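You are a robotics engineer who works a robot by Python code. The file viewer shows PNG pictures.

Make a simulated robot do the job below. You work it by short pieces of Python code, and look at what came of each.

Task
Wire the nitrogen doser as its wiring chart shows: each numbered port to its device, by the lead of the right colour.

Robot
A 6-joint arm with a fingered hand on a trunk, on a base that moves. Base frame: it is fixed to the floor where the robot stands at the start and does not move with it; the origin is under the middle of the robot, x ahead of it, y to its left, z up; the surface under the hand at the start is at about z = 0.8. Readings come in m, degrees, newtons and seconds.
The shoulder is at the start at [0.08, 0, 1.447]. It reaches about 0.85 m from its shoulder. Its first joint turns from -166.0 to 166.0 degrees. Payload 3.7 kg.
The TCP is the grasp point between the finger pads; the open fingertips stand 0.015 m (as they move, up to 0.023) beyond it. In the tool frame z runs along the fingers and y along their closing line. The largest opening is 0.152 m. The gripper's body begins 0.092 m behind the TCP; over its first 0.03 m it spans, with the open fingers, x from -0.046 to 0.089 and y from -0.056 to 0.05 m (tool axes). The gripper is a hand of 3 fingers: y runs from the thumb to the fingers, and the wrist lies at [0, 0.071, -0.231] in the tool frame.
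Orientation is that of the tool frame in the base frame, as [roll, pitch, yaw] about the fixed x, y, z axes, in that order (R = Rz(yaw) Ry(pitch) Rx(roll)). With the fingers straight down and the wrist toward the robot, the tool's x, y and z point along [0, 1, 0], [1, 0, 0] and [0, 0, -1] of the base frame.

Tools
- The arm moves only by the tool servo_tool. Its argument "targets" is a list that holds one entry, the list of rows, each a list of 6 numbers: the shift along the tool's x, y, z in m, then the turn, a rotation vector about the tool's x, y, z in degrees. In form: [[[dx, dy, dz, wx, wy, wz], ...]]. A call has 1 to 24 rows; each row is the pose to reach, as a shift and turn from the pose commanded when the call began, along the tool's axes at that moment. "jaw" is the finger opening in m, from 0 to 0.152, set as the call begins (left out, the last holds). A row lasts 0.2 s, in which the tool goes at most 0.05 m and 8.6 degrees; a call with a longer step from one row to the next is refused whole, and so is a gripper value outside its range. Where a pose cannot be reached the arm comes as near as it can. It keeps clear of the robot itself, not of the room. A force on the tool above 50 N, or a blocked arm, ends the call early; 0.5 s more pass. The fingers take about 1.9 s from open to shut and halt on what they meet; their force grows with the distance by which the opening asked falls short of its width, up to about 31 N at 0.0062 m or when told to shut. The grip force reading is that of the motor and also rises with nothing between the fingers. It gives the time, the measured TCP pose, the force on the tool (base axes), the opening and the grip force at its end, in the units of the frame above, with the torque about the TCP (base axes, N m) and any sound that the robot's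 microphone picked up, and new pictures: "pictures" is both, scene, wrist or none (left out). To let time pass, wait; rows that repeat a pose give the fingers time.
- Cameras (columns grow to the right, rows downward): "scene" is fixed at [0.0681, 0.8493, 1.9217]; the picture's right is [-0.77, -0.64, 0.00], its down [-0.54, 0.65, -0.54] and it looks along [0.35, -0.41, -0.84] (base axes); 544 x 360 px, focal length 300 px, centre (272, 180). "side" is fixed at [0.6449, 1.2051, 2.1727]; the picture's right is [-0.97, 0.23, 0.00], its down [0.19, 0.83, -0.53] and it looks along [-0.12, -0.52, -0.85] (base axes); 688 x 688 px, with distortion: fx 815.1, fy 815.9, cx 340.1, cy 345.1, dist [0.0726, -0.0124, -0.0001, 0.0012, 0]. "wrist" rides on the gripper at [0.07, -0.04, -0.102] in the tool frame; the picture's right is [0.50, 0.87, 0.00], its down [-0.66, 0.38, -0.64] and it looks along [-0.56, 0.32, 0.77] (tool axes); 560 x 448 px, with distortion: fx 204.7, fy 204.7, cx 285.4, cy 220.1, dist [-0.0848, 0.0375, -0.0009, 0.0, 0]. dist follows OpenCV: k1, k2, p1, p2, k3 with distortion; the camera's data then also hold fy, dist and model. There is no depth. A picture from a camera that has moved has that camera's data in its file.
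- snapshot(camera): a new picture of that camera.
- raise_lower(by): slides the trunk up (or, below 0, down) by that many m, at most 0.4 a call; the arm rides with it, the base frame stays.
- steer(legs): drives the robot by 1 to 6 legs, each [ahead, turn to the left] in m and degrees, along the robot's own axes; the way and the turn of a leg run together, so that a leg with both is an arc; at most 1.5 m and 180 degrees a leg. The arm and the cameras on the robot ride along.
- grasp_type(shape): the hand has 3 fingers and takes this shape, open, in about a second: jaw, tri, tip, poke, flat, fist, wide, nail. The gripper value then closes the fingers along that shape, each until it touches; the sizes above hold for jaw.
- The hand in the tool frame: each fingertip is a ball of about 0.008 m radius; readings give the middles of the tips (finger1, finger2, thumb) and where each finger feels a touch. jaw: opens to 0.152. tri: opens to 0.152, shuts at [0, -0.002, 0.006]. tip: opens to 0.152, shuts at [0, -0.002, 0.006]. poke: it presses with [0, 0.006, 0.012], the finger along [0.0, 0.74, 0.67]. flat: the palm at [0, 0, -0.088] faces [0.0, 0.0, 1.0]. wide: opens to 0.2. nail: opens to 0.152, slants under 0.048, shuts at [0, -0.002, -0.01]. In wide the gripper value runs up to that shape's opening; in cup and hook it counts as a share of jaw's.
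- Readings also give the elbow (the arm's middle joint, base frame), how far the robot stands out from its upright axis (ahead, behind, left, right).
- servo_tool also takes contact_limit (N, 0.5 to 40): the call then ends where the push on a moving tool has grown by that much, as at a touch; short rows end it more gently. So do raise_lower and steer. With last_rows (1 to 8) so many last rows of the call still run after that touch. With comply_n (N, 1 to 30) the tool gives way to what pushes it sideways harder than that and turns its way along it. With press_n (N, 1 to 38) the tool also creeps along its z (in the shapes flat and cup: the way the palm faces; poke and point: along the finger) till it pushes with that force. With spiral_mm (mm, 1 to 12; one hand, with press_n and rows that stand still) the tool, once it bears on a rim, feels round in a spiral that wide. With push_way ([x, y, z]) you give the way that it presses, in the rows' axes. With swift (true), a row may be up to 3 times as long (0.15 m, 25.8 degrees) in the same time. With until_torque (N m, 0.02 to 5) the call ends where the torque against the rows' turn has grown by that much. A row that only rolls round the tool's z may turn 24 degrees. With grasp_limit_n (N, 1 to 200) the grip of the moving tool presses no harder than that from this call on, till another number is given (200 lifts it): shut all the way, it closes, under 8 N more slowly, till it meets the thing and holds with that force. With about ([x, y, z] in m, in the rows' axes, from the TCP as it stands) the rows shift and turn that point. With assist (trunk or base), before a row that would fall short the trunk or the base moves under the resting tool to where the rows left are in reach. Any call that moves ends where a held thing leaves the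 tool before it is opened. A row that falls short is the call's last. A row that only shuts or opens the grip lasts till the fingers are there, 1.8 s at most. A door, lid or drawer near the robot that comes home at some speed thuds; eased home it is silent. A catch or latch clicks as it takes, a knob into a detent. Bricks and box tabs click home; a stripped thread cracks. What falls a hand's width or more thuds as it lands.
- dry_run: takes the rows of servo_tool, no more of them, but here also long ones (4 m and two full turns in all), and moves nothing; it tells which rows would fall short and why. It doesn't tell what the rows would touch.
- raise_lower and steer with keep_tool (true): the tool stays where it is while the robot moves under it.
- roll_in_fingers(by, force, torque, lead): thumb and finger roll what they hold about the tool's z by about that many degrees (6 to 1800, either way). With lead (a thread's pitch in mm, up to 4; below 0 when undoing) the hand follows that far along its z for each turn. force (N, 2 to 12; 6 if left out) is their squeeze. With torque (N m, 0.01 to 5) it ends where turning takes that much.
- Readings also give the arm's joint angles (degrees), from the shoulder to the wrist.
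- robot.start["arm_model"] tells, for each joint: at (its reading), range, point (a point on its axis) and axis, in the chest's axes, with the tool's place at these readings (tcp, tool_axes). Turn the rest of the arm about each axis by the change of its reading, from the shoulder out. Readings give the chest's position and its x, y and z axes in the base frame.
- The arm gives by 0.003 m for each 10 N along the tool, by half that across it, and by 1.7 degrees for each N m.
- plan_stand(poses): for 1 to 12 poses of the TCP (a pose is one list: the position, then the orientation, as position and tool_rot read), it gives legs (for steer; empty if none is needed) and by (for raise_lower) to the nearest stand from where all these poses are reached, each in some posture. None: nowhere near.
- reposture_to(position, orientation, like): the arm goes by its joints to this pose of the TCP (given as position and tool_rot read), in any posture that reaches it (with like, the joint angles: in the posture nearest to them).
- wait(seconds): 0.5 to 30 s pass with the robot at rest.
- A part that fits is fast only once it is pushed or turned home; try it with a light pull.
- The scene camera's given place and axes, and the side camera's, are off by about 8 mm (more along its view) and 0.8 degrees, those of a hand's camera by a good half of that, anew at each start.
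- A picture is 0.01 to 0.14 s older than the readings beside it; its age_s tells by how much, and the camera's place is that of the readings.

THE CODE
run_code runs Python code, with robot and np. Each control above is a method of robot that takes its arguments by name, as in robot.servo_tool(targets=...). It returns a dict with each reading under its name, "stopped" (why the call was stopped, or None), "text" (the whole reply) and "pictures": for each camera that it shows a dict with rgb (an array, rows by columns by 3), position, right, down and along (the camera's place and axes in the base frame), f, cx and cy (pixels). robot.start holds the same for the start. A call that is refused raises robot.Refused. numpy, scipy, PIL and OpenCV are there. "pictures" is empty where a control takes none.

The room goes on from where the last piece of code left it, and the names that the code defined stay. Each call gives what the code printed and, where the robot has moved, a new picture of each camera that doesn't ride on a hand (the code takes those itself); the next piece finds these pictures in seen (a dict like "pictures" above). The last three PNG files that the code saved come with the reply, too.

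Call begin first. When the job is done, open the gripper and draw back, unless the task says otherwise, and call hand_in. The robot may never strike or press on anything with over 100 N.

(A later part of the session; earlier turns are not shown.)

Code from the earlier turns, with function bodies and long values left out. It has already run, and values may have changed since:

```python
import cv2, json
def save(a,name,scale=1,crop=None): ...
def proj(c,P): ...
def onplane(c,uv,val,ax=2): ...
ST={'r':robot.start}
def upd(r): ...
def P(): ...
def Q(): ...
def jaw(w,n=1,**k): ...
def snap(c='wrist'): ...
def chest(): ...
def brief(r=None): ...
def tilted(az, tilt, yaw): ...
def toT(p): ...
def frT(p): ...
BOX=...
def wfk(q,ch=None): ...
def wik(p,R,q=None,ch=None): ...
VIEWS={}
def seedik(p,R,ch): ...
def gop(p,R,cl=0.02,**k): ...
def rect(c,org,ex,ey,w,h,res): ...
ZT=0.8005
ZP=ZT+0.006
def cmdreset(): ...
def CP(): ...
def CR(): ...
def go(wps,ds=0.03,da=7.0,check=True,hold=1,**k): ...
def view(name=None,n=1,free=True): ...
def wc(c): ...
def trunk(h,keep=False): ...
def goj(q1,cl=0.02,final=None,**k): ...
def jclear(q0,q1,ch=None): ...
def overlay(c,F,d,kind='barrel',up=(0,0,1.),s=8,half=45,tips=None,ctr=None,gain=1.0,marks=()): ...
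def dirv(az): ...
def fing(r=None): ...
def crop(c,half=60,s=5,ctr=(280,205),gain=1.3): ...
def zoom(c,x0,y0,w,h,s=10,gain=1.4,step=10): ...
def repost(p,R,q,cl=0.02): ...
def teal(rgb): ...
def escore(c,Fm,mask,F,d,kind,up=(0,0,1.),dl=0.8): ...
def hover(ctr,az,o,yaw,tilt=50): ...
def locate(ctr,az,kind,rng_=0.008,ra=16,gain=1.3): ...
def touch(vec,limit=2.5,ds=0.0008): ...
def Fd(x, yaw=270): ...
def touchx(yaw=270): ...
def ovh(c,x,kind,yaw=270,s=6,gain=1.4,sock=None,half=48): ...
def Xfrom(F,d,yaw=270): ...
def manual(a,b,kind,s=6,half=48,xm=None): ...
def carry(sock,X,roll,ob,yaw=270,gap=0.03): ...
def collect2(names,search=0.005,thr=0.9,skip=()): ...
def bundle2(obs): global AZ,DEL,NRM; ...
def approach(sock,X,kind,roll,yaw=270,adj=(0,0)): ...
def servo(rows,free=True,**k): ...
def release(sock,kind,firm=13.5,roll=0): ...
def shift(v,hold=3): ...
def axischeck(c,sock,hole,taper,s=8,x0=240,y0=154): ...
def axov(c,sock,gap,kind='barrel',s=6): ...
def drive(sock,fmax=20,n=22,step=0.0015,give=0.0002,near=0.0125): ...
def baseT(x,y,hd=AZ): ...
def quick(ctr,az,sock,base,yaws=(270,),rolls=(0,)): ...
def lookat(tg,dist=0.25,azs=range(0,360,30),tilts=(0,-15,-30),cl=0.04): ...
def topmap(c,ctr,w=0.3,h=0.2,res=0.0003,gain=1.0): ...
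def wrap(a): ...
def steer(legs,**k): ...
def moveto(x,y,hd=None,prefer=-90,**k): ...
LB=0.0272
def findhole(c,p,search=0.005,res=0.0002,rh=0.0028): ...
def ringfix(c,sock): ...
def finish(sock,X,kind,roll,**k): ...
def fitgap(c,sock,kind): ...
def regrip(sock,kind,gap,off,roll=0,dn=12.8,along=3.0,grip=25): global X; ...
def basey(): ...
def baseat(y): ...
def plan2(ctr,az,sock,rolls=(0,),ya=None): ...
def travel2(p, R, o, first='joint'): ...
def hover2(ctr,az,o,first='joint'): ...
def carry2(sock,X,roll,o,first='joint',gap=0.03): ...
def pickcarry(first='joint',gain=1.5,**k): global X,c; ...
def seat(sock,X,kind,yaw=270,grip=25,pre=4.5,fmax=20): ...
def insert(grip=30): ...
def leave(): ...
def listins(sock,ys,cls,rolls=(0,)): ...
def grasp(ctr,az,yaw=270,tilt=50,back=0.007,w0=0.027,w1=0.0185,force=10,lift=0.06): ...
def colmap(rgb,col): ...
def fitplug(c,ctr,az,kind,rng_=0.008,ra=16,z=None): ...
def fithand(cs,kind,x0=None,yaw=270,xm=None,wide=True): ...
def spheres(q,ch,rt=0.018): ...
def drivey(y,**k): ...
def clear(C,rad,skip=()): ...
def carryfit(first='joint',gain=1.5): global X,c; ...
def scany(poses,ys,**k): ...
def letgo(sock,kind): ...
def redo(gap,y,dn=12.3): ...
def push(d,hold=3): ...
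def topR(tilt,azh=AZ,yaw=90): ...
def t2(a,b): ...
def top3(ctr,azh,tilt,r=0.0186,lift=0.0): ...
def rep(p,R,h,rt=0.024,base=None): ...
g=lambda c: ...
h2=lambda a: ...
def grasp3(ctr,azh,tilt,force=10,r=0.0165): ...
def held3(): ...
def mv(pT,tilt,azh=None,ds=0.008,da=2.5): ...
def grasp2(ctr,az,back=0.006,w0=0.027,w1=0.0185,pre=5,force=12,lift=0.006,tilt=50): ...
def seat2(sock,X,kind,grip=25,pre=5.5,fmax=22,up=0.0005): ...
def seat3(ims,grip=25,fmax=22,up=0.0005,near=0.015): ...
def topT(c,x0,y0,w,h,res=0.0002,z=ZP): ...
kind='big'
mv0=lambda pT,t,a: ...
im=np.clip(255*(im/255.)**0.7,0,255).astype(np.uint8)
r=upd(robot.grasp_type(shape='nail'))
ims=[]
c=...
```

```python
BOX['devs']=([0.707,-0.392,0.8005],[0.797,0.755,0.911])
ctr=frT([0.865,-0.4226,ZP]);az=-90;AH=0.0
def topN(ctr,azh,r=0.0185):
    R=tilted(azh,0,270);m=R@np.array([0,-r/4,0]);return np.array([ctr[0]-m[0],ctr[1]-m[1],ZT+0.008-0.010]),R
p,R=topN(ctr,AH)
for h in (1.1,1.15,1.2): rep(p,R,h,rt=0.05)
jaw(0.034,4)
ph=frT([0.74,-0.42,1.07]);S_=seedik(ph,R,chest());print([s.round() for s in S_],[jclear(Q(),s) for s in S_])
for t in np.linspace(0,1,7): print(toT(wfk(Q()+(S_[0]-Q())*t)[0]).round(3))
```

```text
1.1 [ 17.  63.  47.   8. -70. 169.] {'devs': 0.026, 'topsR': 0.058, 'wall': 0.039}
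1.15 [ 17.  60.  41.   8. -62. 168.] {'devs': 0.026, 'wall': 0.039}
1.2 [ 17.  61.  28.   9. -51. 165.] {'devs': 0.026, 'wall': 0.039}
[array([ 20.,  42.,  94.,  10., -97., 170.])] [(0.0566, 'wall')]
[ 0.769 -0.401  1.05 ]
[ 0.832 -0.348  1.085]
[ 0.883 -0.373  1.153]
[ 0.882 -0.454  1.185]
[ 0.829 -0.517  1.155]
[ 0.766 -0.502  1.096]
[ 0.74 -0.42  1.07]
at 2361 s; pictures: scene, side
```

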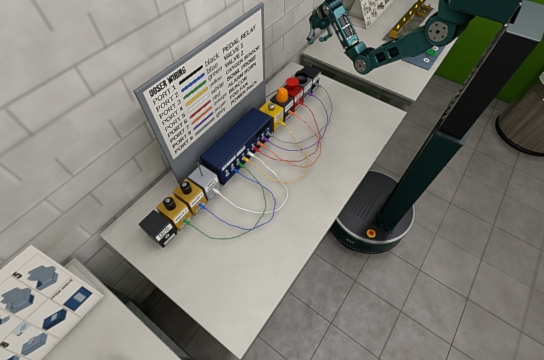

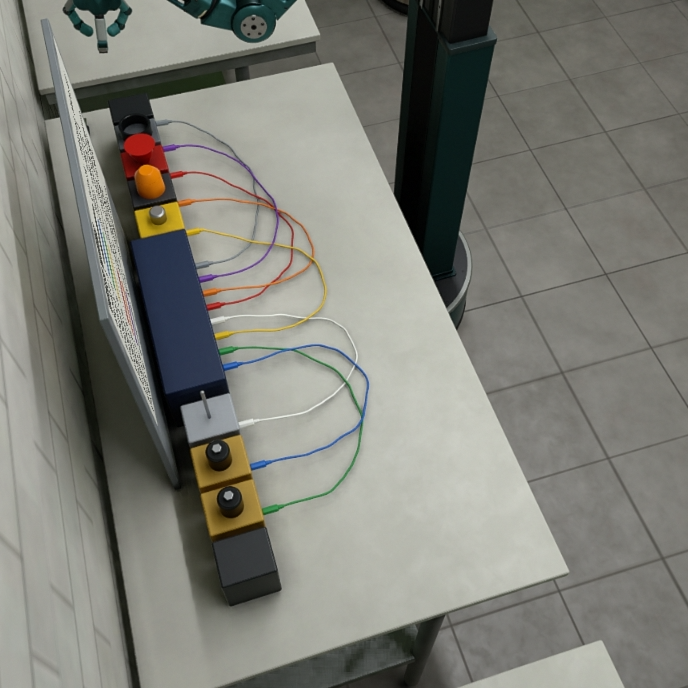

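```python
trunk(1.46)
qa=np.array([15,18,112,-10,-88,-160.]);qb=np.array([20,18,112,10,-88,160.]);print(jclear(Q(),qa),jclear(qa,qb))
goj(qa,0.05);repost(*wfk(qb),qb,0.08);brief()
AH=2.0;p,R=topN(ctr,AH)
ph=p+[0,0,0.22]+frT([-0.01,-0.01,0]);ch=list(chest());ch[2]=1.36
r=upd(robot.raise_lower(by=1.36-chest()[2],keep_tool=True));cmdreset();brief()
gop(ph,R,0.03);brief()
r=upd(robot.raise_lower(by=1.20-chest()[2],contact_limit=3));cmdreset();brief()
r=upd(robot.raise_lower(by=1.14-chest()[2],keep_tool=True));cmdreset();brief()
c=view('blk3',3);ctr,az,s=fitplug(wc(c),ctr,az,kind,0.004,8);print(toT(ctr),az,s)
save(overlay(wc(c),ctr+LB/2*dirv(az),dirv(az),kind,half=65,s=6,gain=1.6),'a.png')
```

```text
(0.1079, 'column') (0.1079, 'column')
p [0.6847, -0.3541, 1.0623] rot [-177.4, -5.7, -83.5] F [0.7, -0.3, -0.4] w 0.0326 gf 0.1 q [20.0, 18.0, 112.0, 10.0, -88.0, 160.0] ch [0.171, -0.256, 1.461, 5.451] stop None
p [0.6844, -0.3543, 1.0625] rot [-177.4, -5.7, -83.4] F [-0.7, -0.2, -0.2] w 0.0326 gf 0.0 q [20.0, 30.0, 120.0, 11.0, -108.0, 164.0] ch [0.172, -0.257, 1.36, 5.451] stop None
p [0.8784, -0.3719, 1.0186] rot [-179.9, -0.3, -87.7] F [-0.4, -0.4, -0.5] w 0.0326 gf 0.1 q [18.0, 58.0, 48.0, 10.0, -68.0, 165.0] ch [0.172, -0.257, 1.36, 5.451] stop None
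p [0.8783, -0.3725, 0.8578] rot [180.0, -0.3, -87.9] F [0.6, -0.6, 0.2] w 0.0326 gf 0.0 q [18.0, 58.0, 48.0, 10.0, -67.0, 164.0] ch [0.171, -0.257, 1.201, 5.451] stop None
p [0.8778, -0.3718, 0.8593] rot [180.0, -0.3, -88.0] F [-1.1, 0.5, -0.3] w 0.0326 gf 0.0 q [18.0, 62.0, 53.0, 9.0, -76.0, 166.0] ch [0.172, -0.257, 1.141, 5.451] stop None
[ 0.8637 -0.423   0.8065] -91.15503559777886 1.13922010935022
at 2389 s; pictures: scene, side, a.png
```

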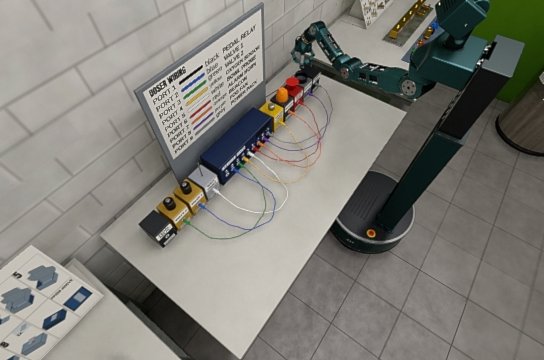

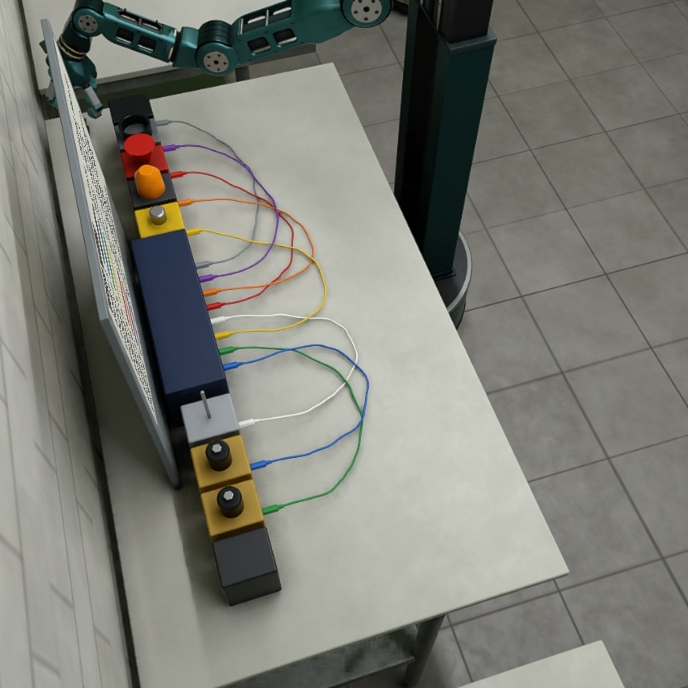

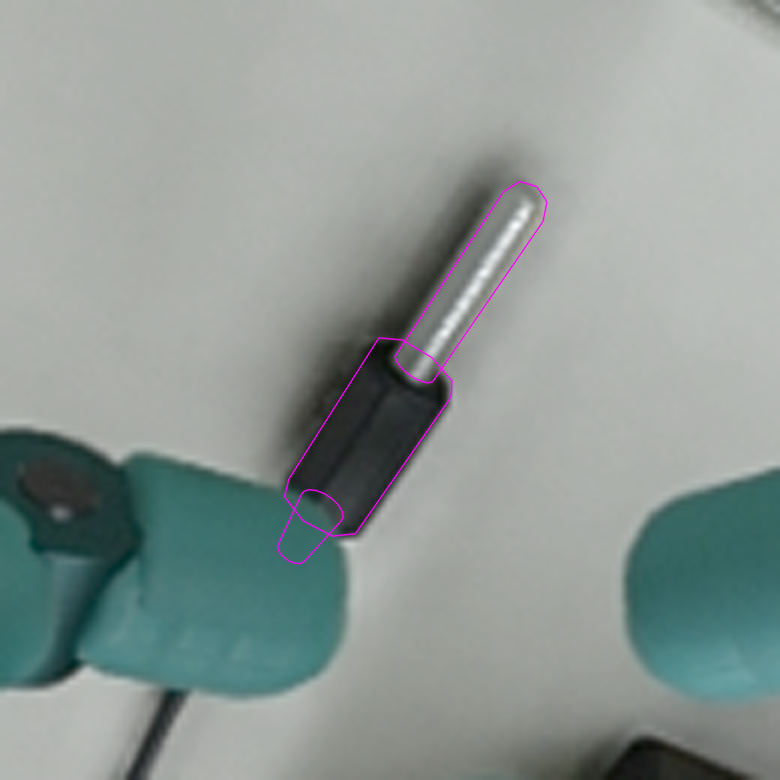

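```python
AH=0.5;p,R=topN(ctr,AH,0.018)
go([(p+[0,0,0.03],R)],ds=0.005,contact_limit=3);cmdreset();view()
go([(p+[0,0,0.012],R)],ds=0.003,contact_limit=3)
a=touch([0,0,-0.016],2.5);print(a,P()-p,Q());fing();c0=view(None,1,False)
r=servo([[0]*6]*5,free=False,press_n=3);print(P()-p);fing()
r=servo([[0]*6]*8,free=False,press_n=3,jaw=0.0,grasp_limit_n=5);print(P()-p);fing()
r=jaw(0.0,4,free=False);fing();c1=view(None,1,False)
go([(CP()+[0,0,0.009],CR())],ds=0.003,free=False);fing();c2=view(None,1,False)
save(np.hstack([crop(k_,65,4,gain=1.7) for k_ in (c0,c1,c2)]),'t.png')
```

```text
True [-0.0004 -0.0007  0.    ] [ 16.8  59.8  44.1   8.2 -64.5 167.6]
w 0.0329 gf 0.0 r [24.  25.1 25. ] z [-10.2 -10.4 -10. ] F [-0.2, -0.2, 1.0] {'touch': [None, [-0.0201, 0.0128, -0.0019], None]}
[-0.0004 -0.0005 -0.0001]
w 0.0341 gf 0.0 r [25.2 25.3 25. ] z [-10.   -9.3 -10. ] F [-0.18, 0.26, 2.96] {'touch': [[0.0198, 0.0131, -0.0022], [-0.02, 0.0123, -0.0019], None]}
[-0.0002 -0.0004 -0.0009]
w 0.018 gf 4.9 r [15.7 14.3 18.2] z [-10.8 -11.3 -10.7] F [0.04, -0.06, 2.66] {'touch': [[0.0102, 0.0035, -0.0104], [-0.0123, 0.0006, -0.0109], [-0.0007, -0.0124, -0.0094]]}
w 0.0181 gf 5.1 r [15.7 14.3 18.2] z [-10.8 -11.3 -10.7] F [0.47, 0.23, 2.52] {'touch': [[0.0096, 0.003, -0.01], [-0.012, 0.0016, -0.0099], [-0.0008, -0.0141, -0.008]]}
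w 0.0176 gf 3.9 r [15.6 15.9 18.7] z [-10.7 -11.3  -9.8] F [0.2, 0.1, 0.2] {'touch': [[0.0109, 0.0022, -0.011], [-0.0122, 0.0004, -0.0099], [-0.0009, -0.0118, -0.0104]]}
at 2406 s; pictures: scene, side, t.png
```

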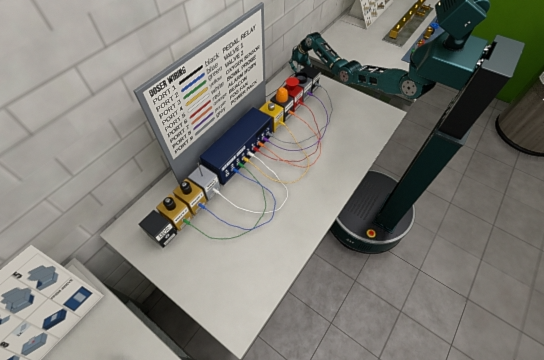

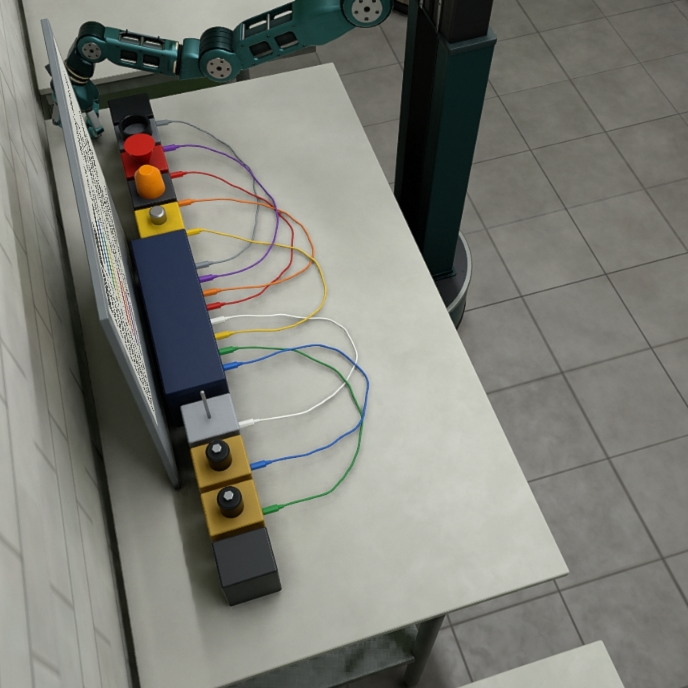

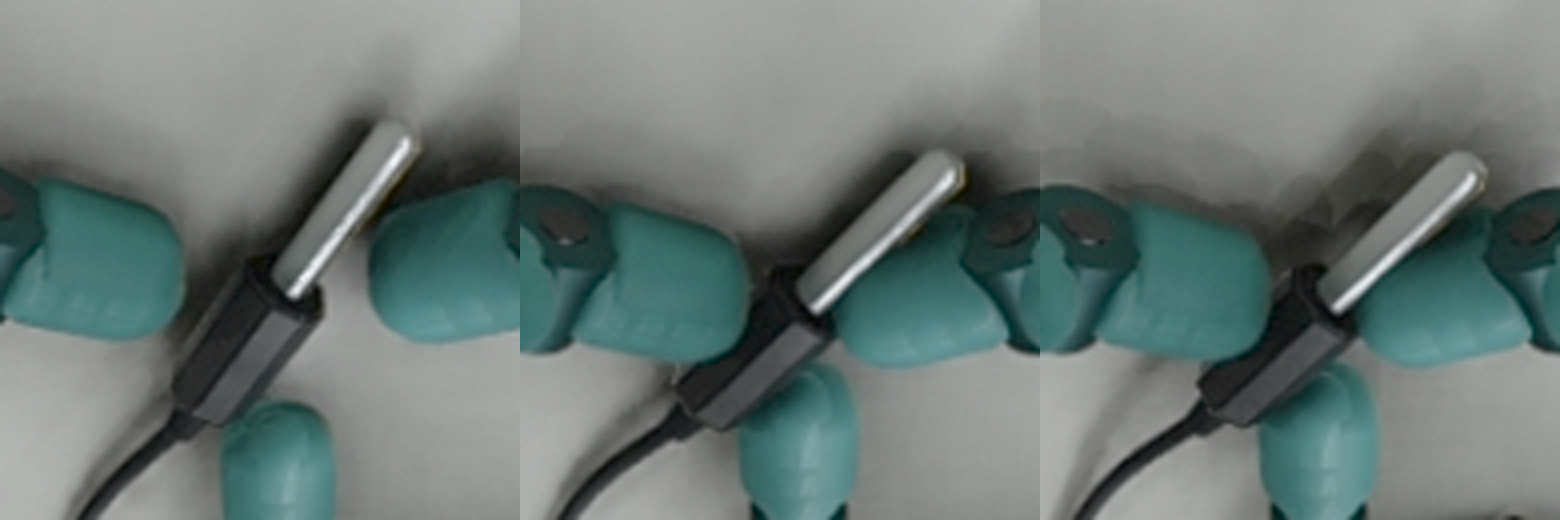

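```python
cmdreset();jaw(0.0,6,grasp_limit_n=10);fing();ims=[crop(view(None,1),65,4,gain=1.7)]
go([(CP()+[0,0,0.05],CR())],ds=0.005);upd(robot.wait(seconds=4));fing();held3();ims.append(crop(view(None,1),65,4,gain=1.7))
mv([0.862,-0.425,0.92],8,3,ds=0.005);upd(robot.wait(seconds=4));fing();ims.append(crop(view(None,1),65,4,gain=1.7))
save(np.hstack(ims),'t.png')
ch=list(chest());ch[2]=1.47;q=Q()
for pT,t,a in [([0.865,-0.42,1.35],30,5),([0.865,-0.42,1.47],50,8),([0.86,-0.42,1.61],60,10)]:
    q,e=wik(frT(pT),tilted(a,t,270),q,ch);print(q.round(),e)
```

```text
w 0.0164 gf 7.0 r [14.7 14.5 16.9] z [-11.3 -10.1 -10. ] F [0.17, 0.1, -0.26] {'touch': [[0.0095, 0.0034, -0.01], [-0.0103, 0.0012, -0.0118], [-0.0008, -0.0114, -0.0108]]}
w 0.0165 gf 7.0 r [14.5 15.6 16.7] z [-11.1 -11.5 -11. ] F [0.01, 0.08, -0.34] {'touch': [[0.0099, 0.0026, -0.0105], [-0.012, 0.0014, -0.0106], [-0.0015, -0.0112, -0.0111]]}
[ 0.861 -0.425  0.921] [ 18.  62.  64.  12. -80. 167.] (0.031, 'devs') w 0.0165 gf 7.4 r [14.5 15.6 16.7] z [-11.1 -11.5 -11. ] F [0.1, 0.4, -0.4] {'touch': [[0.0104, 0.0038, -0.0101], [-0.0127, 0.0007, -0.0106], [-0.0015, -0.0108, -0.0114]]}
w 0.0165 gf 7.1 r [14.5 15.6 16.7] z [-11.1 -11.5 -11. ] F [0.07, 0.0, -0.05] {'touch': [[0.0096, 0.0034, -0.0094], [-0.0113, 0.0006, -0.0112], [-0.001, -0.0112, -0.0112]]}
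[ 20.  57.  89.  19. -78. 169.] 8.442120306651394e-08
[ 24.  61.  98.  28. -71. 170.] 2.6806952046988915e-06
[ 26.  75.  92.  32. -69. 172.] 0.005995554268539875
at 2424 s; pictures: scene, side, t.png
```

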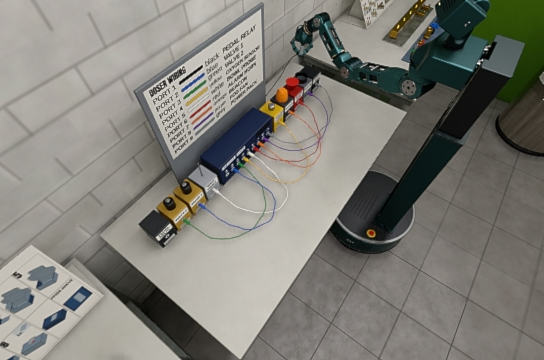

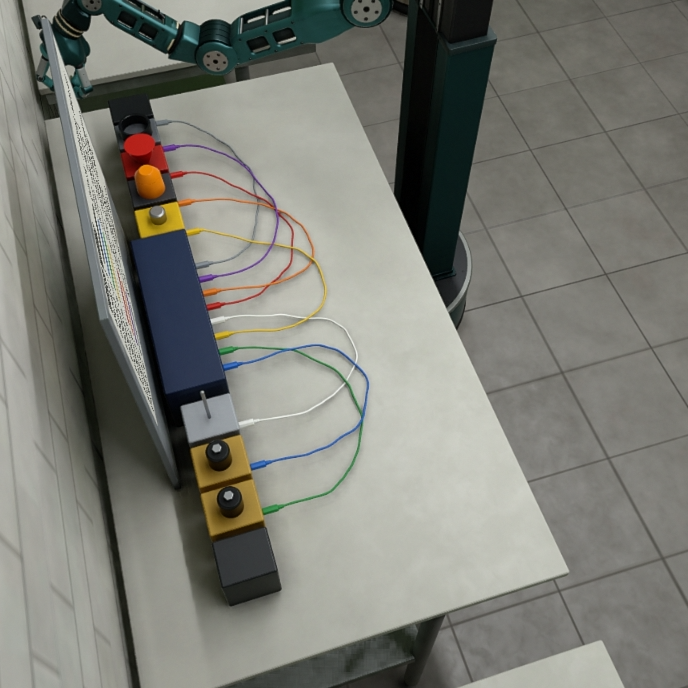

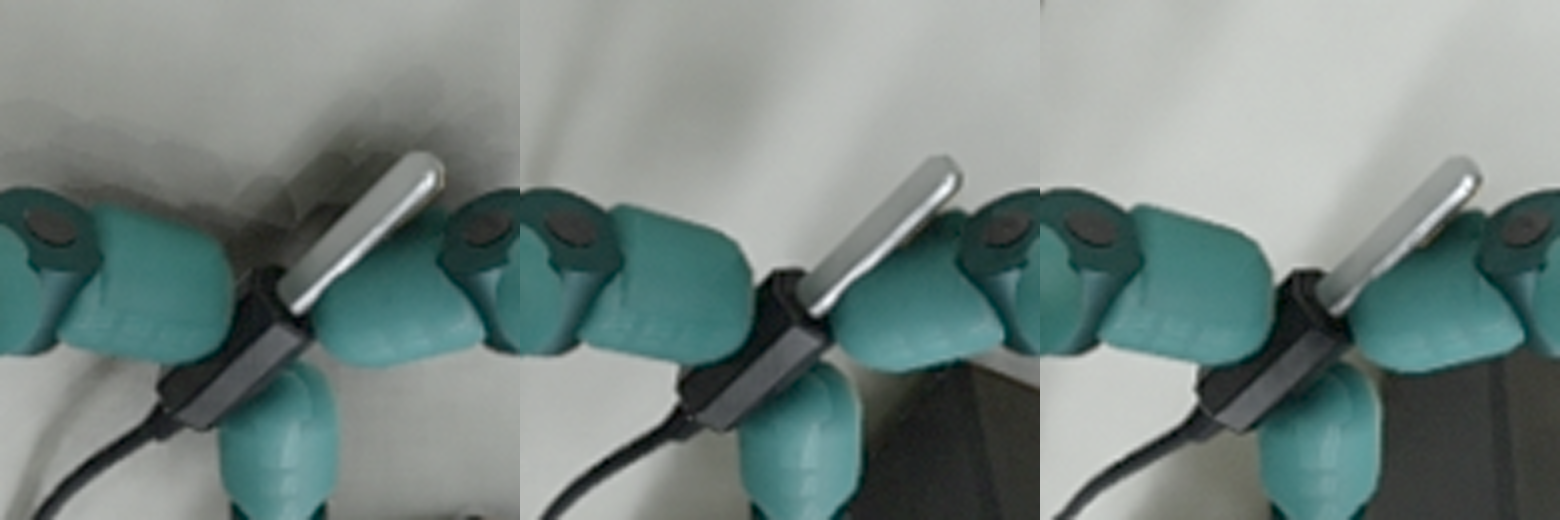

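```python
W0=ST['r']['gripper_width']
def heldN():
    r=ST['r'];t=r.get('touch') or [None]*3
    if r['gripper_force']<5 or sum(x is not None for x in t)<3 or abs(r['gripper_width']-W0)>0.002: fing();raise RuntimeError('hold?')
def up(h):
    while chest()[2]<h-0.005:
        trunk(min(h,chest()[2]+0.05));heldN()
    print(toT(P()).round(3),end=' ');fing()
up(1.27);ims=[crop(view(None,1),65,4,gain=1.5)]
mv([0.865,-0.42,1.11],30,9);heldN()
up(1.37);ims.append(crop(view(None,1),65,4,gain=1.5))
up(1.47);c=view(None,1);ims.append(crop(c,65,4,gain=1.5))
save(np.hstack(ims),'t.png');save(g(c),'a.png')
q=Q()
for pT,t,a in [([0.865,-0.42,1.47],50,15),([0.86,-0.42,1.61],60,22)]:
    q,e=wik(frT(pT),tilted(a,t,270),q);print(q.round(),e)
```

```text
[ 0.862 -0.424  1.052] w 0.0165 gf 6.5 r [14.5 15.6 16.7] z [-11.1 -11.5 -11. ] F [0.1, 1.1, 0.1] {'touch': [[0.0104, 0.0025, -0.01], [-0.0126, 0.0009, -0.011], [-0.0016, -0.0105, -0.011]]}
[ 0.865 -0.42   1.11 ] [ 22.  53.  88.  25. -74. 164.] (0.0542, 'wall') w 0.0162 gf 7.1 r [14.5 15.6 16.7] z [-11.1 -11.5 -11. ] F [-0.4, -0.2, 0.0] {'touch': [[0.0102, 0.0018, -0.0114], [-0.0123, 0.0011, -0.0113], [-0.0014, -0.0104, -0.0112]]}
[ 0.866 -0.42   1.206] w 0.0163 gf 7.2 r [14.5 14.7 16.7] z [-11.1 -11.  -11. ] F [0.0, 0.5, -0.3] {'touch': [[0.0097, 0.0022, -0.0117], [-0.0109, -0.0002, -0.0113], [-0.0007, -0.0109, -0.0107]]}
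[ 0.865 -0.421  1.307] w 0.0163 gf 7.6 r [14.5 14.2 16.7] z [-11.1 -10.8 -11. ] F [-0.1, -0.4, 0.3] {'touch': [[0.0097, 0.0019, -0.0109], [-0.011, 0.0009, -0.0114], [-0.0001, -0.0113, -0.0115]]}
[ 27.  62.  94.  39. -71. 165.] 7.081781056138974e-06
[ 31.  77.  83.  52. -67. 164.] 6.2069980000559274e-06
at 2439 s; pictures: scene, side, t.png, a.png
```

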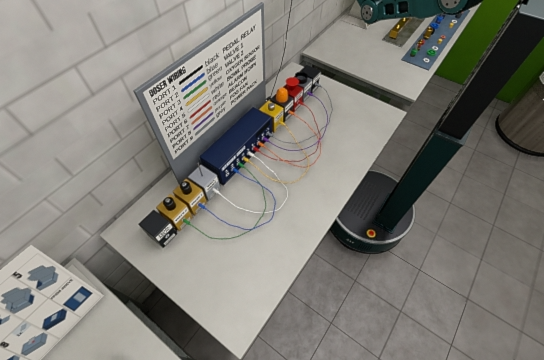

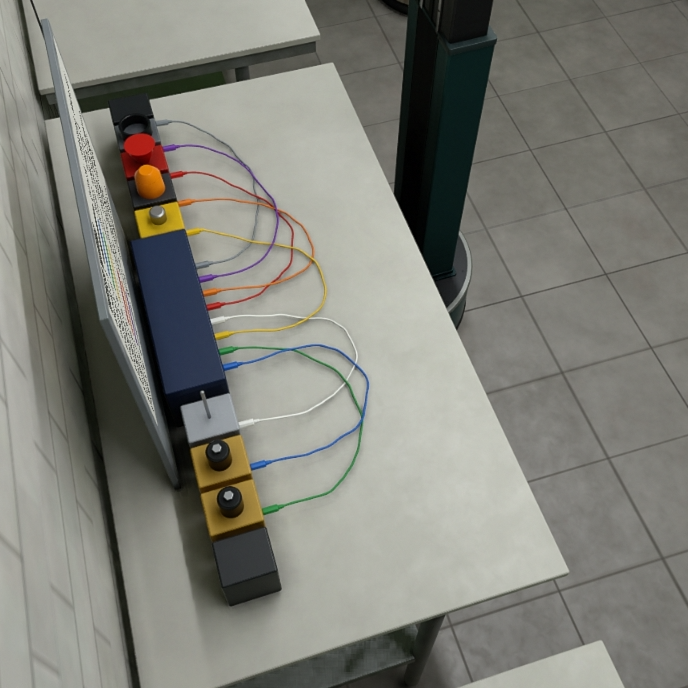

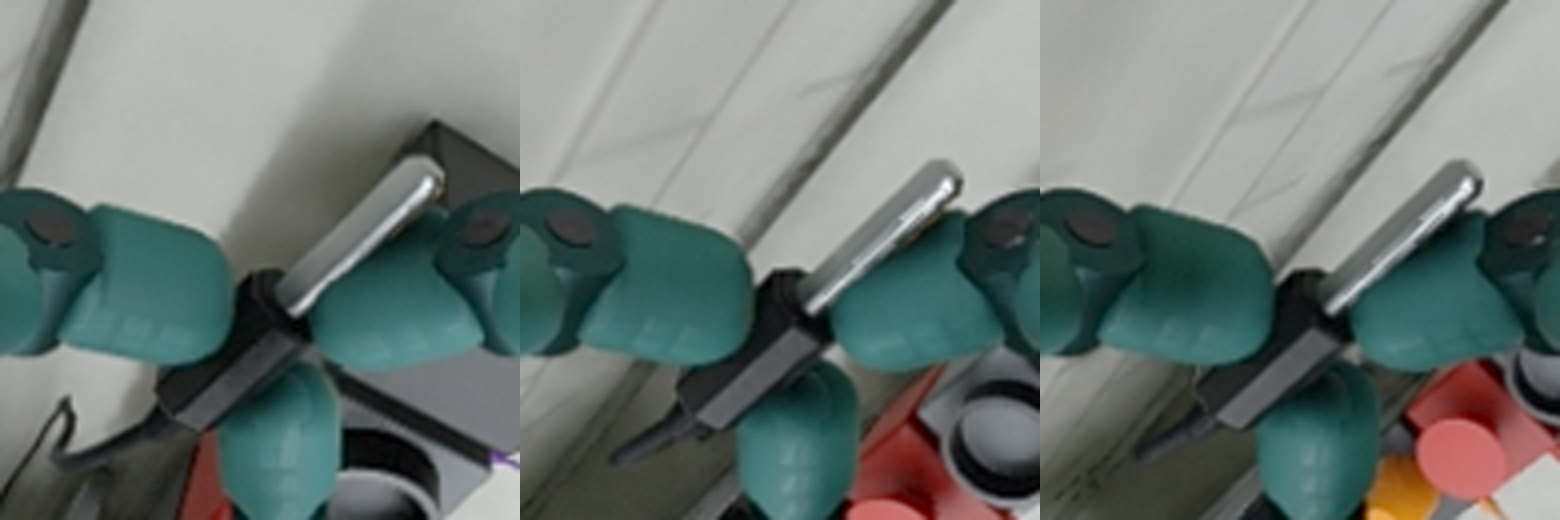

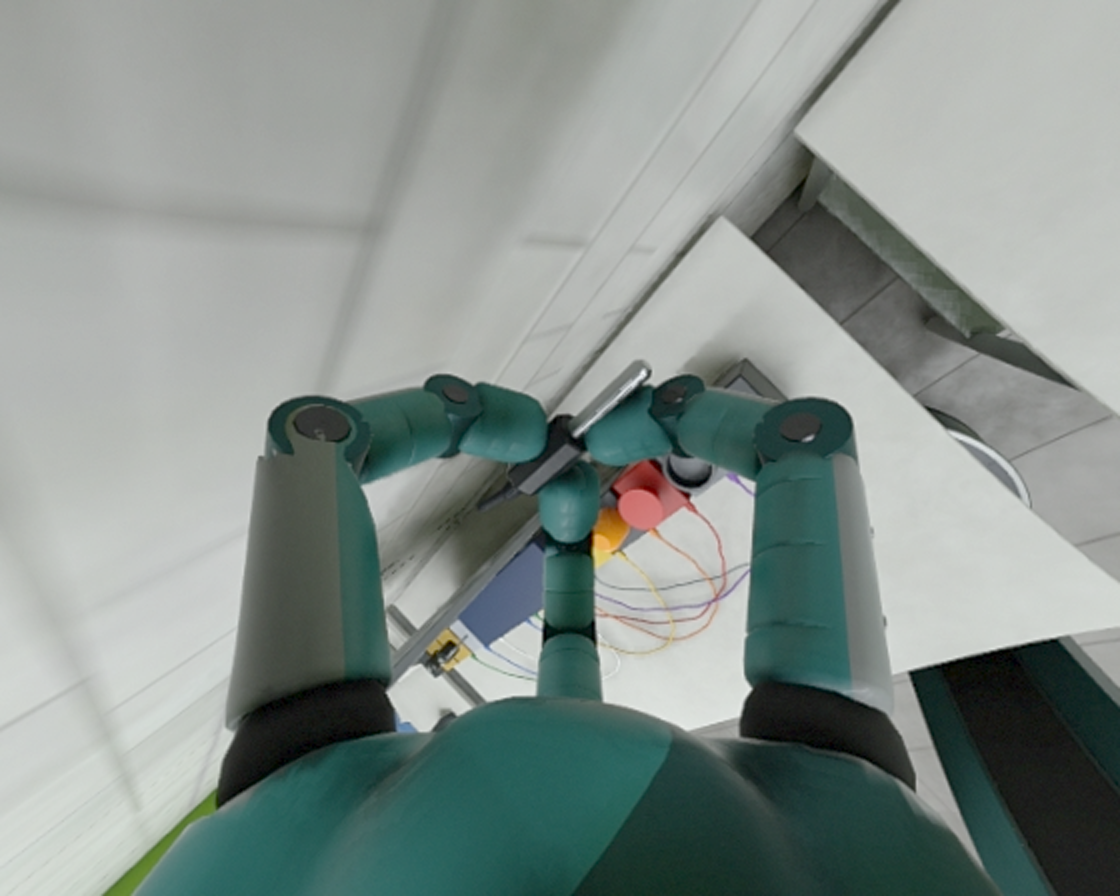

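```python
mv([0.865,-0.42,1.39],40,12,ds=0.005);heldN()
mv([0.865,-0.42,1.44],47,14,ds=0.004);heldN();upd(robot.wait(seconds=1))
mv([0.865,-0.42,1.49],52,16,ds=0.003);heldN();upd(robot.wait(seconds=2))
mv([0.86,-0.42,1.61],60,22,ds=0.006);heldN();upd(robot.wait(seconds=3))
c=view(None,1);save(g(c),'a.png');sc_=snap('scene');save(zoom(sc_,240,0,110,130,6,1.2),'b.png')
```

```text
>> ['the wrist leant on something, up to 57 N', 'hardest press of base, trunk or arm so far: 56 N', 'stops so far: 1']
STOPPED stopped in row 8: the arm was blocked (hand on something outside); the commanded pose is n
[ 0.863 -0.417  1.323] [ 23.  53.  90.  27. -75. 164.] (0.0688, 'wall') w 0.0162 gf 6.8 r [14.5 14.9 16.7] z [-11.1 -11.9 -11. ] F [0.4, -1.1, -0.4] {'touch': [[0.0099, 0.0013, -0.0098], [-0.012, 0.0009, -0.0111], [-0.0004, -0.0108, -0.0109]]}
w 0.0162 gf 6.8 r [14.5 14.9 16.7] z [-11.1 -11.9 -11. ] F [0.4, -1.1, -0.4] {'touch': [[0.0099, 0.0013, -0.0098], [-0.012, 0.0009, -0.0111], [-0.0004, -0.0108, -0.0109]]}
Traceback (most recent call last):
  File "code193", line 1, in <module>
    mv([0.865,-0.42,1.39],40,12,ds=0.005);heldN()
    ~~^^^^^^^^^^^^^^^^^^^^^^^^^^^^^^^^^^^
  File "code142", line 9, in mv
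    go([(p,R)],ds=ds,da=da);print(toT(P()).round(3),Q().round(),mc,end=' ');fing();held3()
                                                                                   ~~~~~^^
  File "code142", line 4, in held3
    if ST['r']['stopped'] or ST['r']['gripper_force']<4 or sum(x is not None for x in t)<2: fing();raise RuntimeError('hold?')
                                                                                                   ^^^^^^^^^^^^^^^^^^^^^^^^^^^
RuntimeError: hold?
at 2441 s; hardest press of base, trunk or arm so far: 56 N; pictures: scene, side
```

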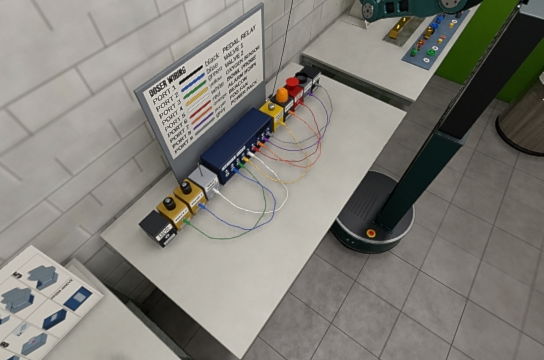

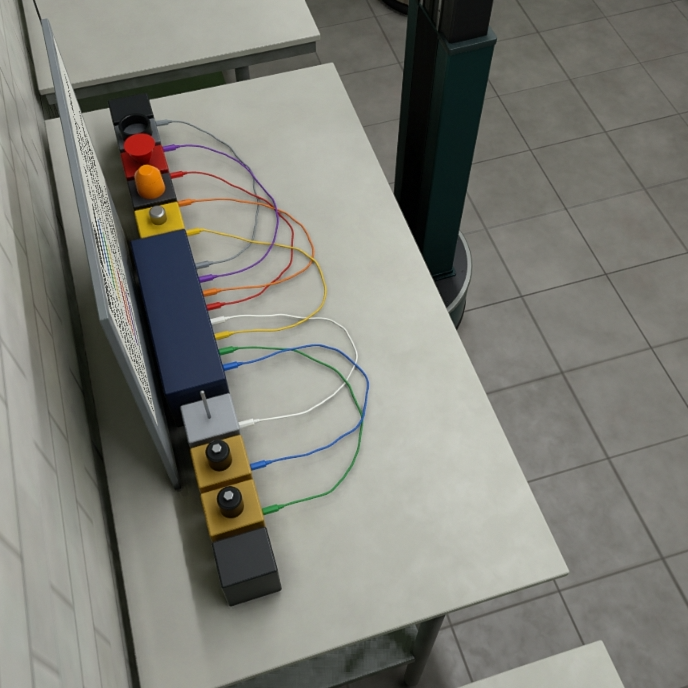

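```python
qh,chh=Q(),chest();Ch,rh=spheres(qh,chh);print(np.c_[toT(Ch[18:28]),rh[18:28]].round(3))
ST['r']['stopped']=None
trunk(1.37);heldN()
for pT,t,a in [([0.84,-0.42,1.2],60,14),([0.84,-0.42,1.2],85,14)]: print(wik(frT(pT),tilted(a,t,270)))
mv([0.84,-0.42,1.2],60,14);heldN()
c=view('up1',1);save(g(c),'a.png');print(list(VIEWS))
```

```text
[[ 0.798 -0.426  1.43   0.045]
 [ 0.851 -0.495  1.437  0.02 ]
 [ 0.749 -0.432  1.461  0.04 ]
 [ 0.683 -0.44   1.483  0.055]
 [ 0.684 -0.44   1.483  0.05 ]
 [ 0.649 -0.426  1.445  0.05 ]
 [ 0.614 -0.413  1.408  0.05 ]
 [ 0.58  -0.399  1.37   0.05 ]
 [ 0.545 -0.386  1.333  0.05 ]
 [ 0.511 -0.372  1.295  0.05 ]]
(array([ 28.7776,  31.739 , 102.3939,  54.8356, -46.9315, 143.4373]), np.float64(1.0432953207470113e-06))
(array([ 28.8362,  23.6699,  91.4443, 116.0351, -33.6215,  83.2784]), np.float64(1.0110800158941743e-06))
  >> ['hardest press of base, trunk or arm so far: 56 N', 'stops so far: 1']
[ 0.84  -0.42   1.199] [ 29.  32. 102.  55. -47. 143.] (0.0774, 'wall') w 0.016 gf 7.2 r [13.9 14.9 16.7] z [-11.3 -11.9 -11. ] F [-0.6, 0.5, 0.5] {'touch': [[0.0103, 0.0018, -0.01], [-0.0117, 0.0016, -0.0114], [-0.0012, -0.0117, -0.0111]]}
  >> ['hardest press of base, trunk or arm so far: 56 N', 'stops so far: 1']
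['a0', 'a1', 'chart', 'c0', 'c2', 'c3', 'c4', 'c5', 'c6', 'c8', 'c9', 'c10', 'c11', 'gw', 'mid', 'right', 'h1', 'h2', 'h3', 'inhand1', 'pre9', 'post9', 'post9b', 'loc', 'inhand', 'pre', 'pre5', 'post5', 'postpower', 'look', 'postprobe', 'postv2', 'post3', 'post6', 'posthorn', 'post7', 'postbeacon', 'post4', 'postoxy', 'post2', 'postv1', 'pl1', 'pl2', 'u1', 'u2', 'post8', 'postfan', 'bl1', 'bl2', 'blk', 'blk2', 'blk3', 'up1']
at 2448 s; hardest press of base, trunk or arm so far: 56 N; pictures: scene, side, a.png
```

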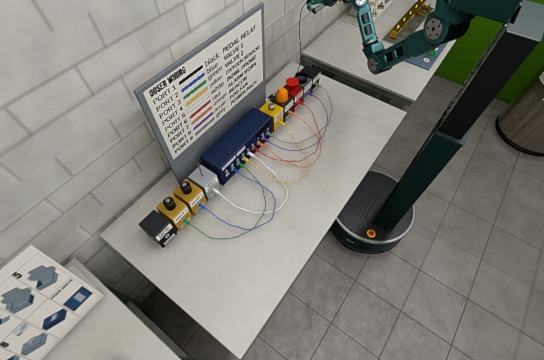

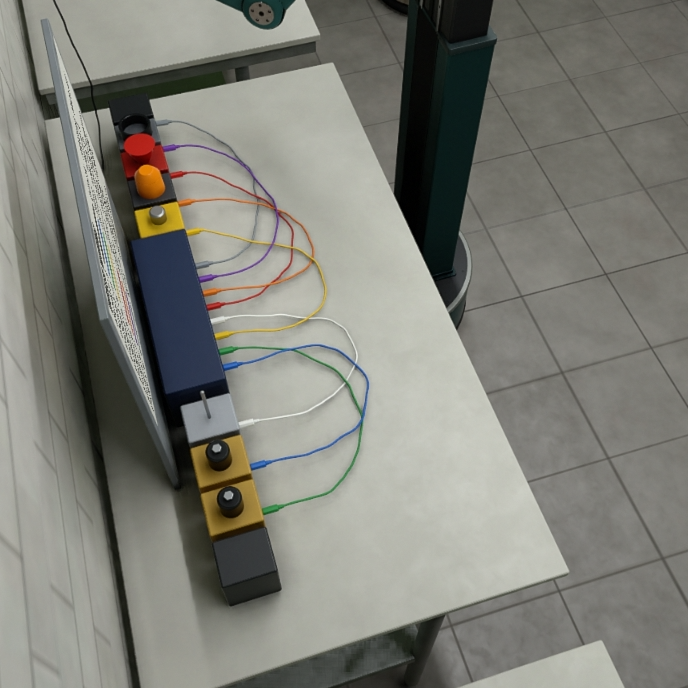

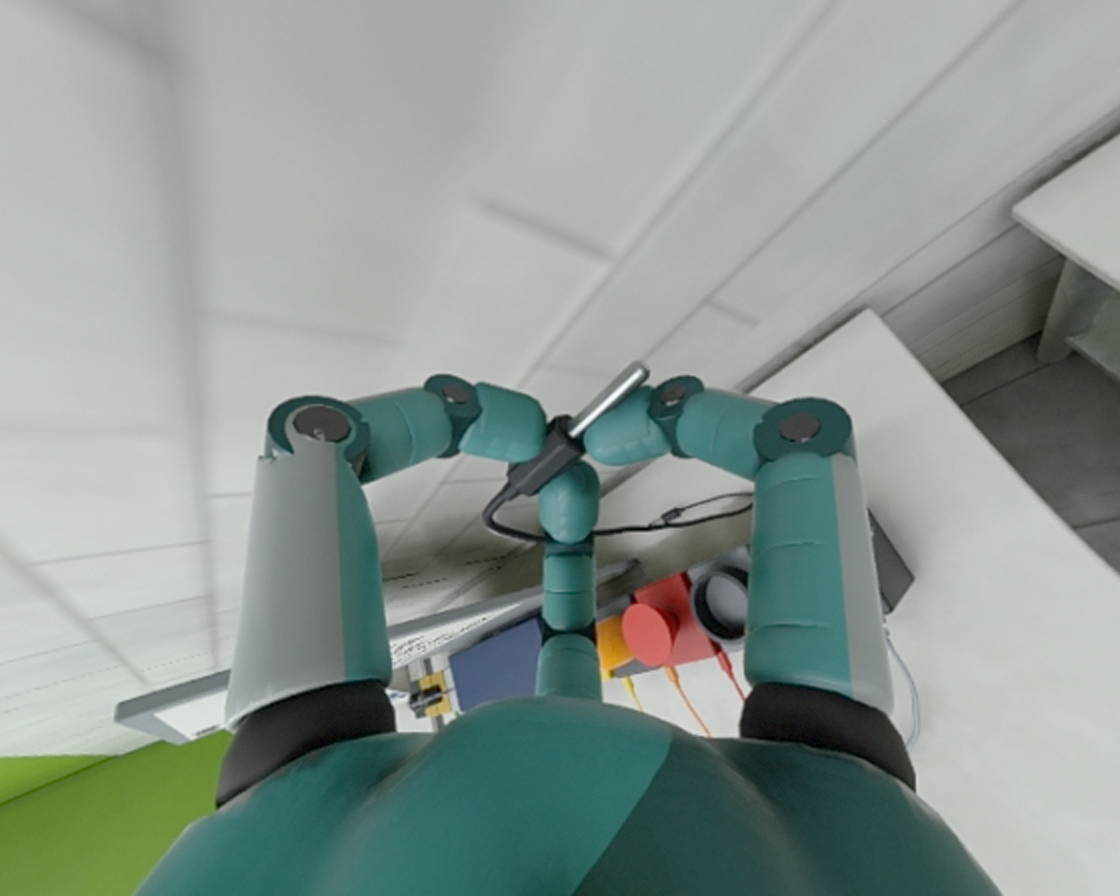

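```python
pts=[frT([0.72,-0.44,1.53]),frT([0.9,-0.44,1.5]),frT([0.95,-0.6,1.45])]
for k_,v in VIEWS.items():
    try:
        cc=wc(v) if 'tcp' in v else v
        out=[]
        for p_ in pts:
            d_=p_-np.array(cc['position']);ang=np.degrees(np.arccos(d_@np.array(cc['along'])/np.linalg.norm(d_)));out.append((round(ang),np.array(proj(cc,p_)).round().ravel().tolist() if ang<70 else None))
        if any(o[1] for o in out): print(k_,out)
    except Exception as e: print(k_,'err',e)
print(list(robot.start['pictures']))
import glob,os;print(sorted(glob.glob('*.png')))
```

```text
a0 [(78, None), (64, [34.0, 709.0]), (62, [-4.0, 565.0])]
a1 [(82, None), (71, None), (69, [-685.0, 960.0])]
chart [(55, [35.0, 347.0]), (45, [99.0, 283.0]), (50, [57.0, 261.0])]
c5 [(67, [-135.0, 899.0]), (56, [149.0, 489.0]), (52, [139.0, 420.0])]
c6 [(64, [137.0, 775.0]), (53, [228.0, 480.0]), (51, [195.0, 441.0])]
c10 [(66, [201.0, 929.0]), (54, [284.0, 496.0]), (47, [241.0, 421.0])]
['scene', 'wrist', 'side']
['a.png', 'b.png', 'd.png', 'f.png', 'gw.png', 'mid.png', 'right.png', 's.png', 't.png', 'w.png', 'w1.png', 'w2.png']
at 2448 s; hardest press of base, trunk or arm so far: 56 N; pictures: none, as the robot has not moved
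```

```python
v=VIEWS['chart'];cc=wc(v) if 'tcp' in v else v;im=g(v).copy()
for p_ in [frT([0.683,-0.44,1.535]),frT([0.749,-0.432,1.50]),frT([0.798,-0.426,1.475]),frT([0.851,-0.495,1.457])]:
    u=np.array(proj(cc,p_)).ravel()*2;cv2.circle(im,(int(u[0]),int(u[1])),4,(255,0,255),-1)
save(im,'a.png');print(toT(cc['position']),cc['along'],cc['right'])
save(g(VIEWS['c10']),'b.png')
```

```text
[0.4071 0.1604 1.0431] [0.9024 0.0744 0.4244] [-0.0796  0.9968 -0.0056]
at 2448 s; hardest press of base, trunk or arm so far: 56 N; pictures: a.png, b.png
```

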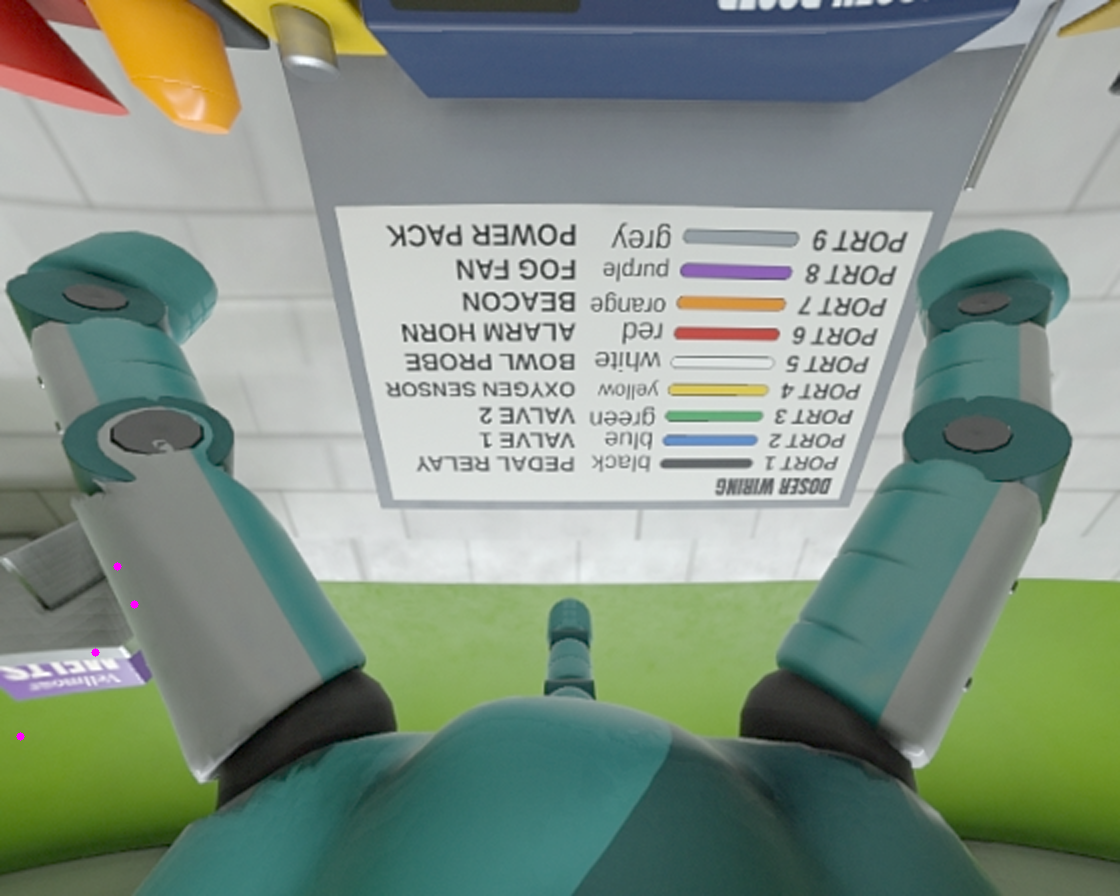

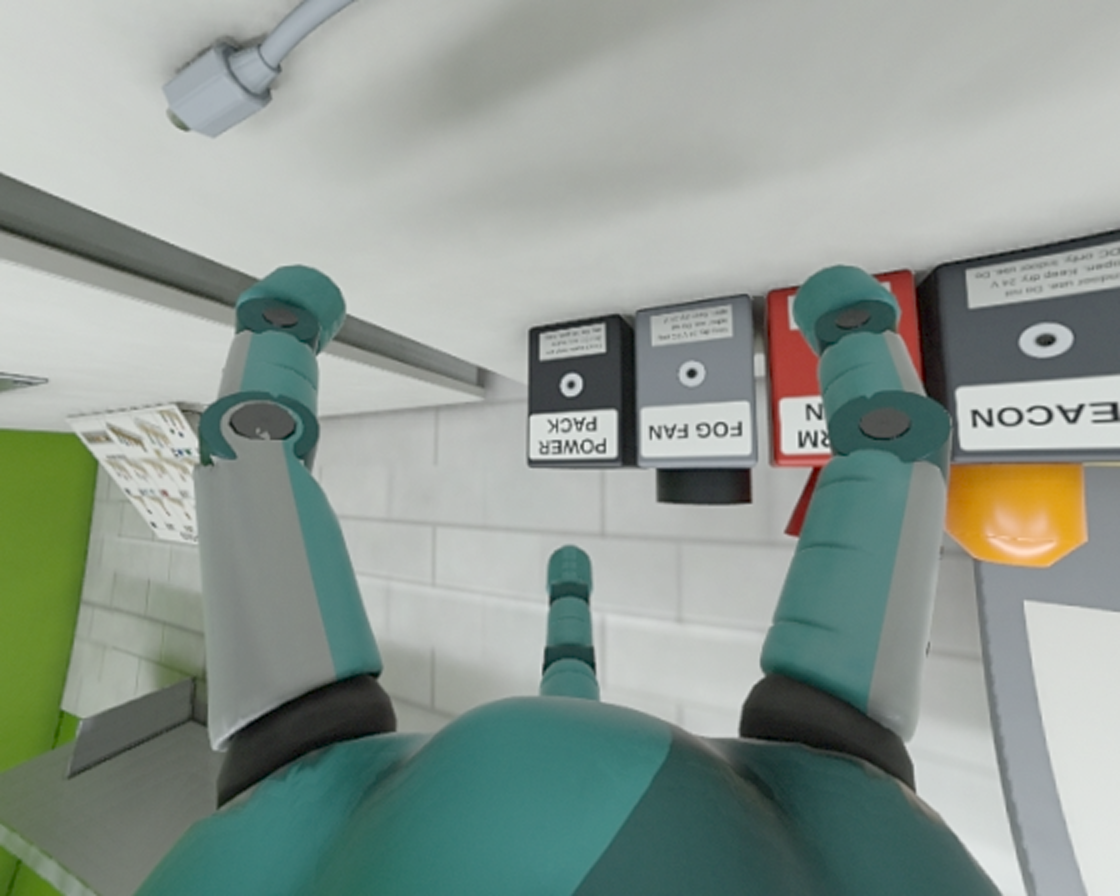

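```python
save(zoom(v,0,230,100,130,7,1.5),'a.png')
for z in (1.44,1.46,1.48,1.50):
    print(z,'corner',toT(onplane(cc,h2((131,645)),z))[:2].round(3),'edge',toT(onplane(cc,h2((5,653)),z))[:2].round(3),'brk',toT(onplane(cc,h2((48,610)),z))[:2].round(3),toT(onplane(cc,h2((102,575)),z))[:2].round(3),
     '| c10',[toT(onplane(wc(VIEWS['c10']) if 'tcp' in VIEWS['c10'] else VIEWS['c10'],h2(a),z))[:2].round(3) for a in [(0,822),(90,890),(195,722)]])
for k_ in ('c5','c6'): save(g(VIEWS[k_]),k_+'.png')
```

```text
1.44 corner [ 0.712 -0.328] edge [ 0.712 -0.444] brk [ 0.764 -0.471] [ 0.819 -0.473] | c10 [array([ 0.723, -1.312]), array([ 0.722, -1.028]), array([ 0.922, -1.321])]
1.46 corner [ 0.727 -0.353] edge [ 0.727 -0.474] brk [ 0.782 -0.503] [ 0.84  -0.505] | c10 [array([ 0.734, -1.353]), array([ 0.733, -1.058]), array([ 0.94 , -1.362])]
1.48 corner [ 0.742 -0.377] edge [ 0.743 -0.505] brk [ 0.8   -0.535] [ 0.86  -0.537] | c10 [array([ 0.745, -1.394]), array([ 0.744, -1.089]), array([ 0.958, -1.403])]
1.5 corner [ 0.758 -0.402] edge [ 0.758 -0.535] brk [ 0.818 -0.567] [ 0.881 -0.569] | c10 [array([ 0.756, -1.435]), array([ 0.754, -1.119]), array([ 0.977, -1.444])]
at 2448 s; hardest press of base, trunk or arm so far: 56 N; pictures: a.png, c5.png, c6.png
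```

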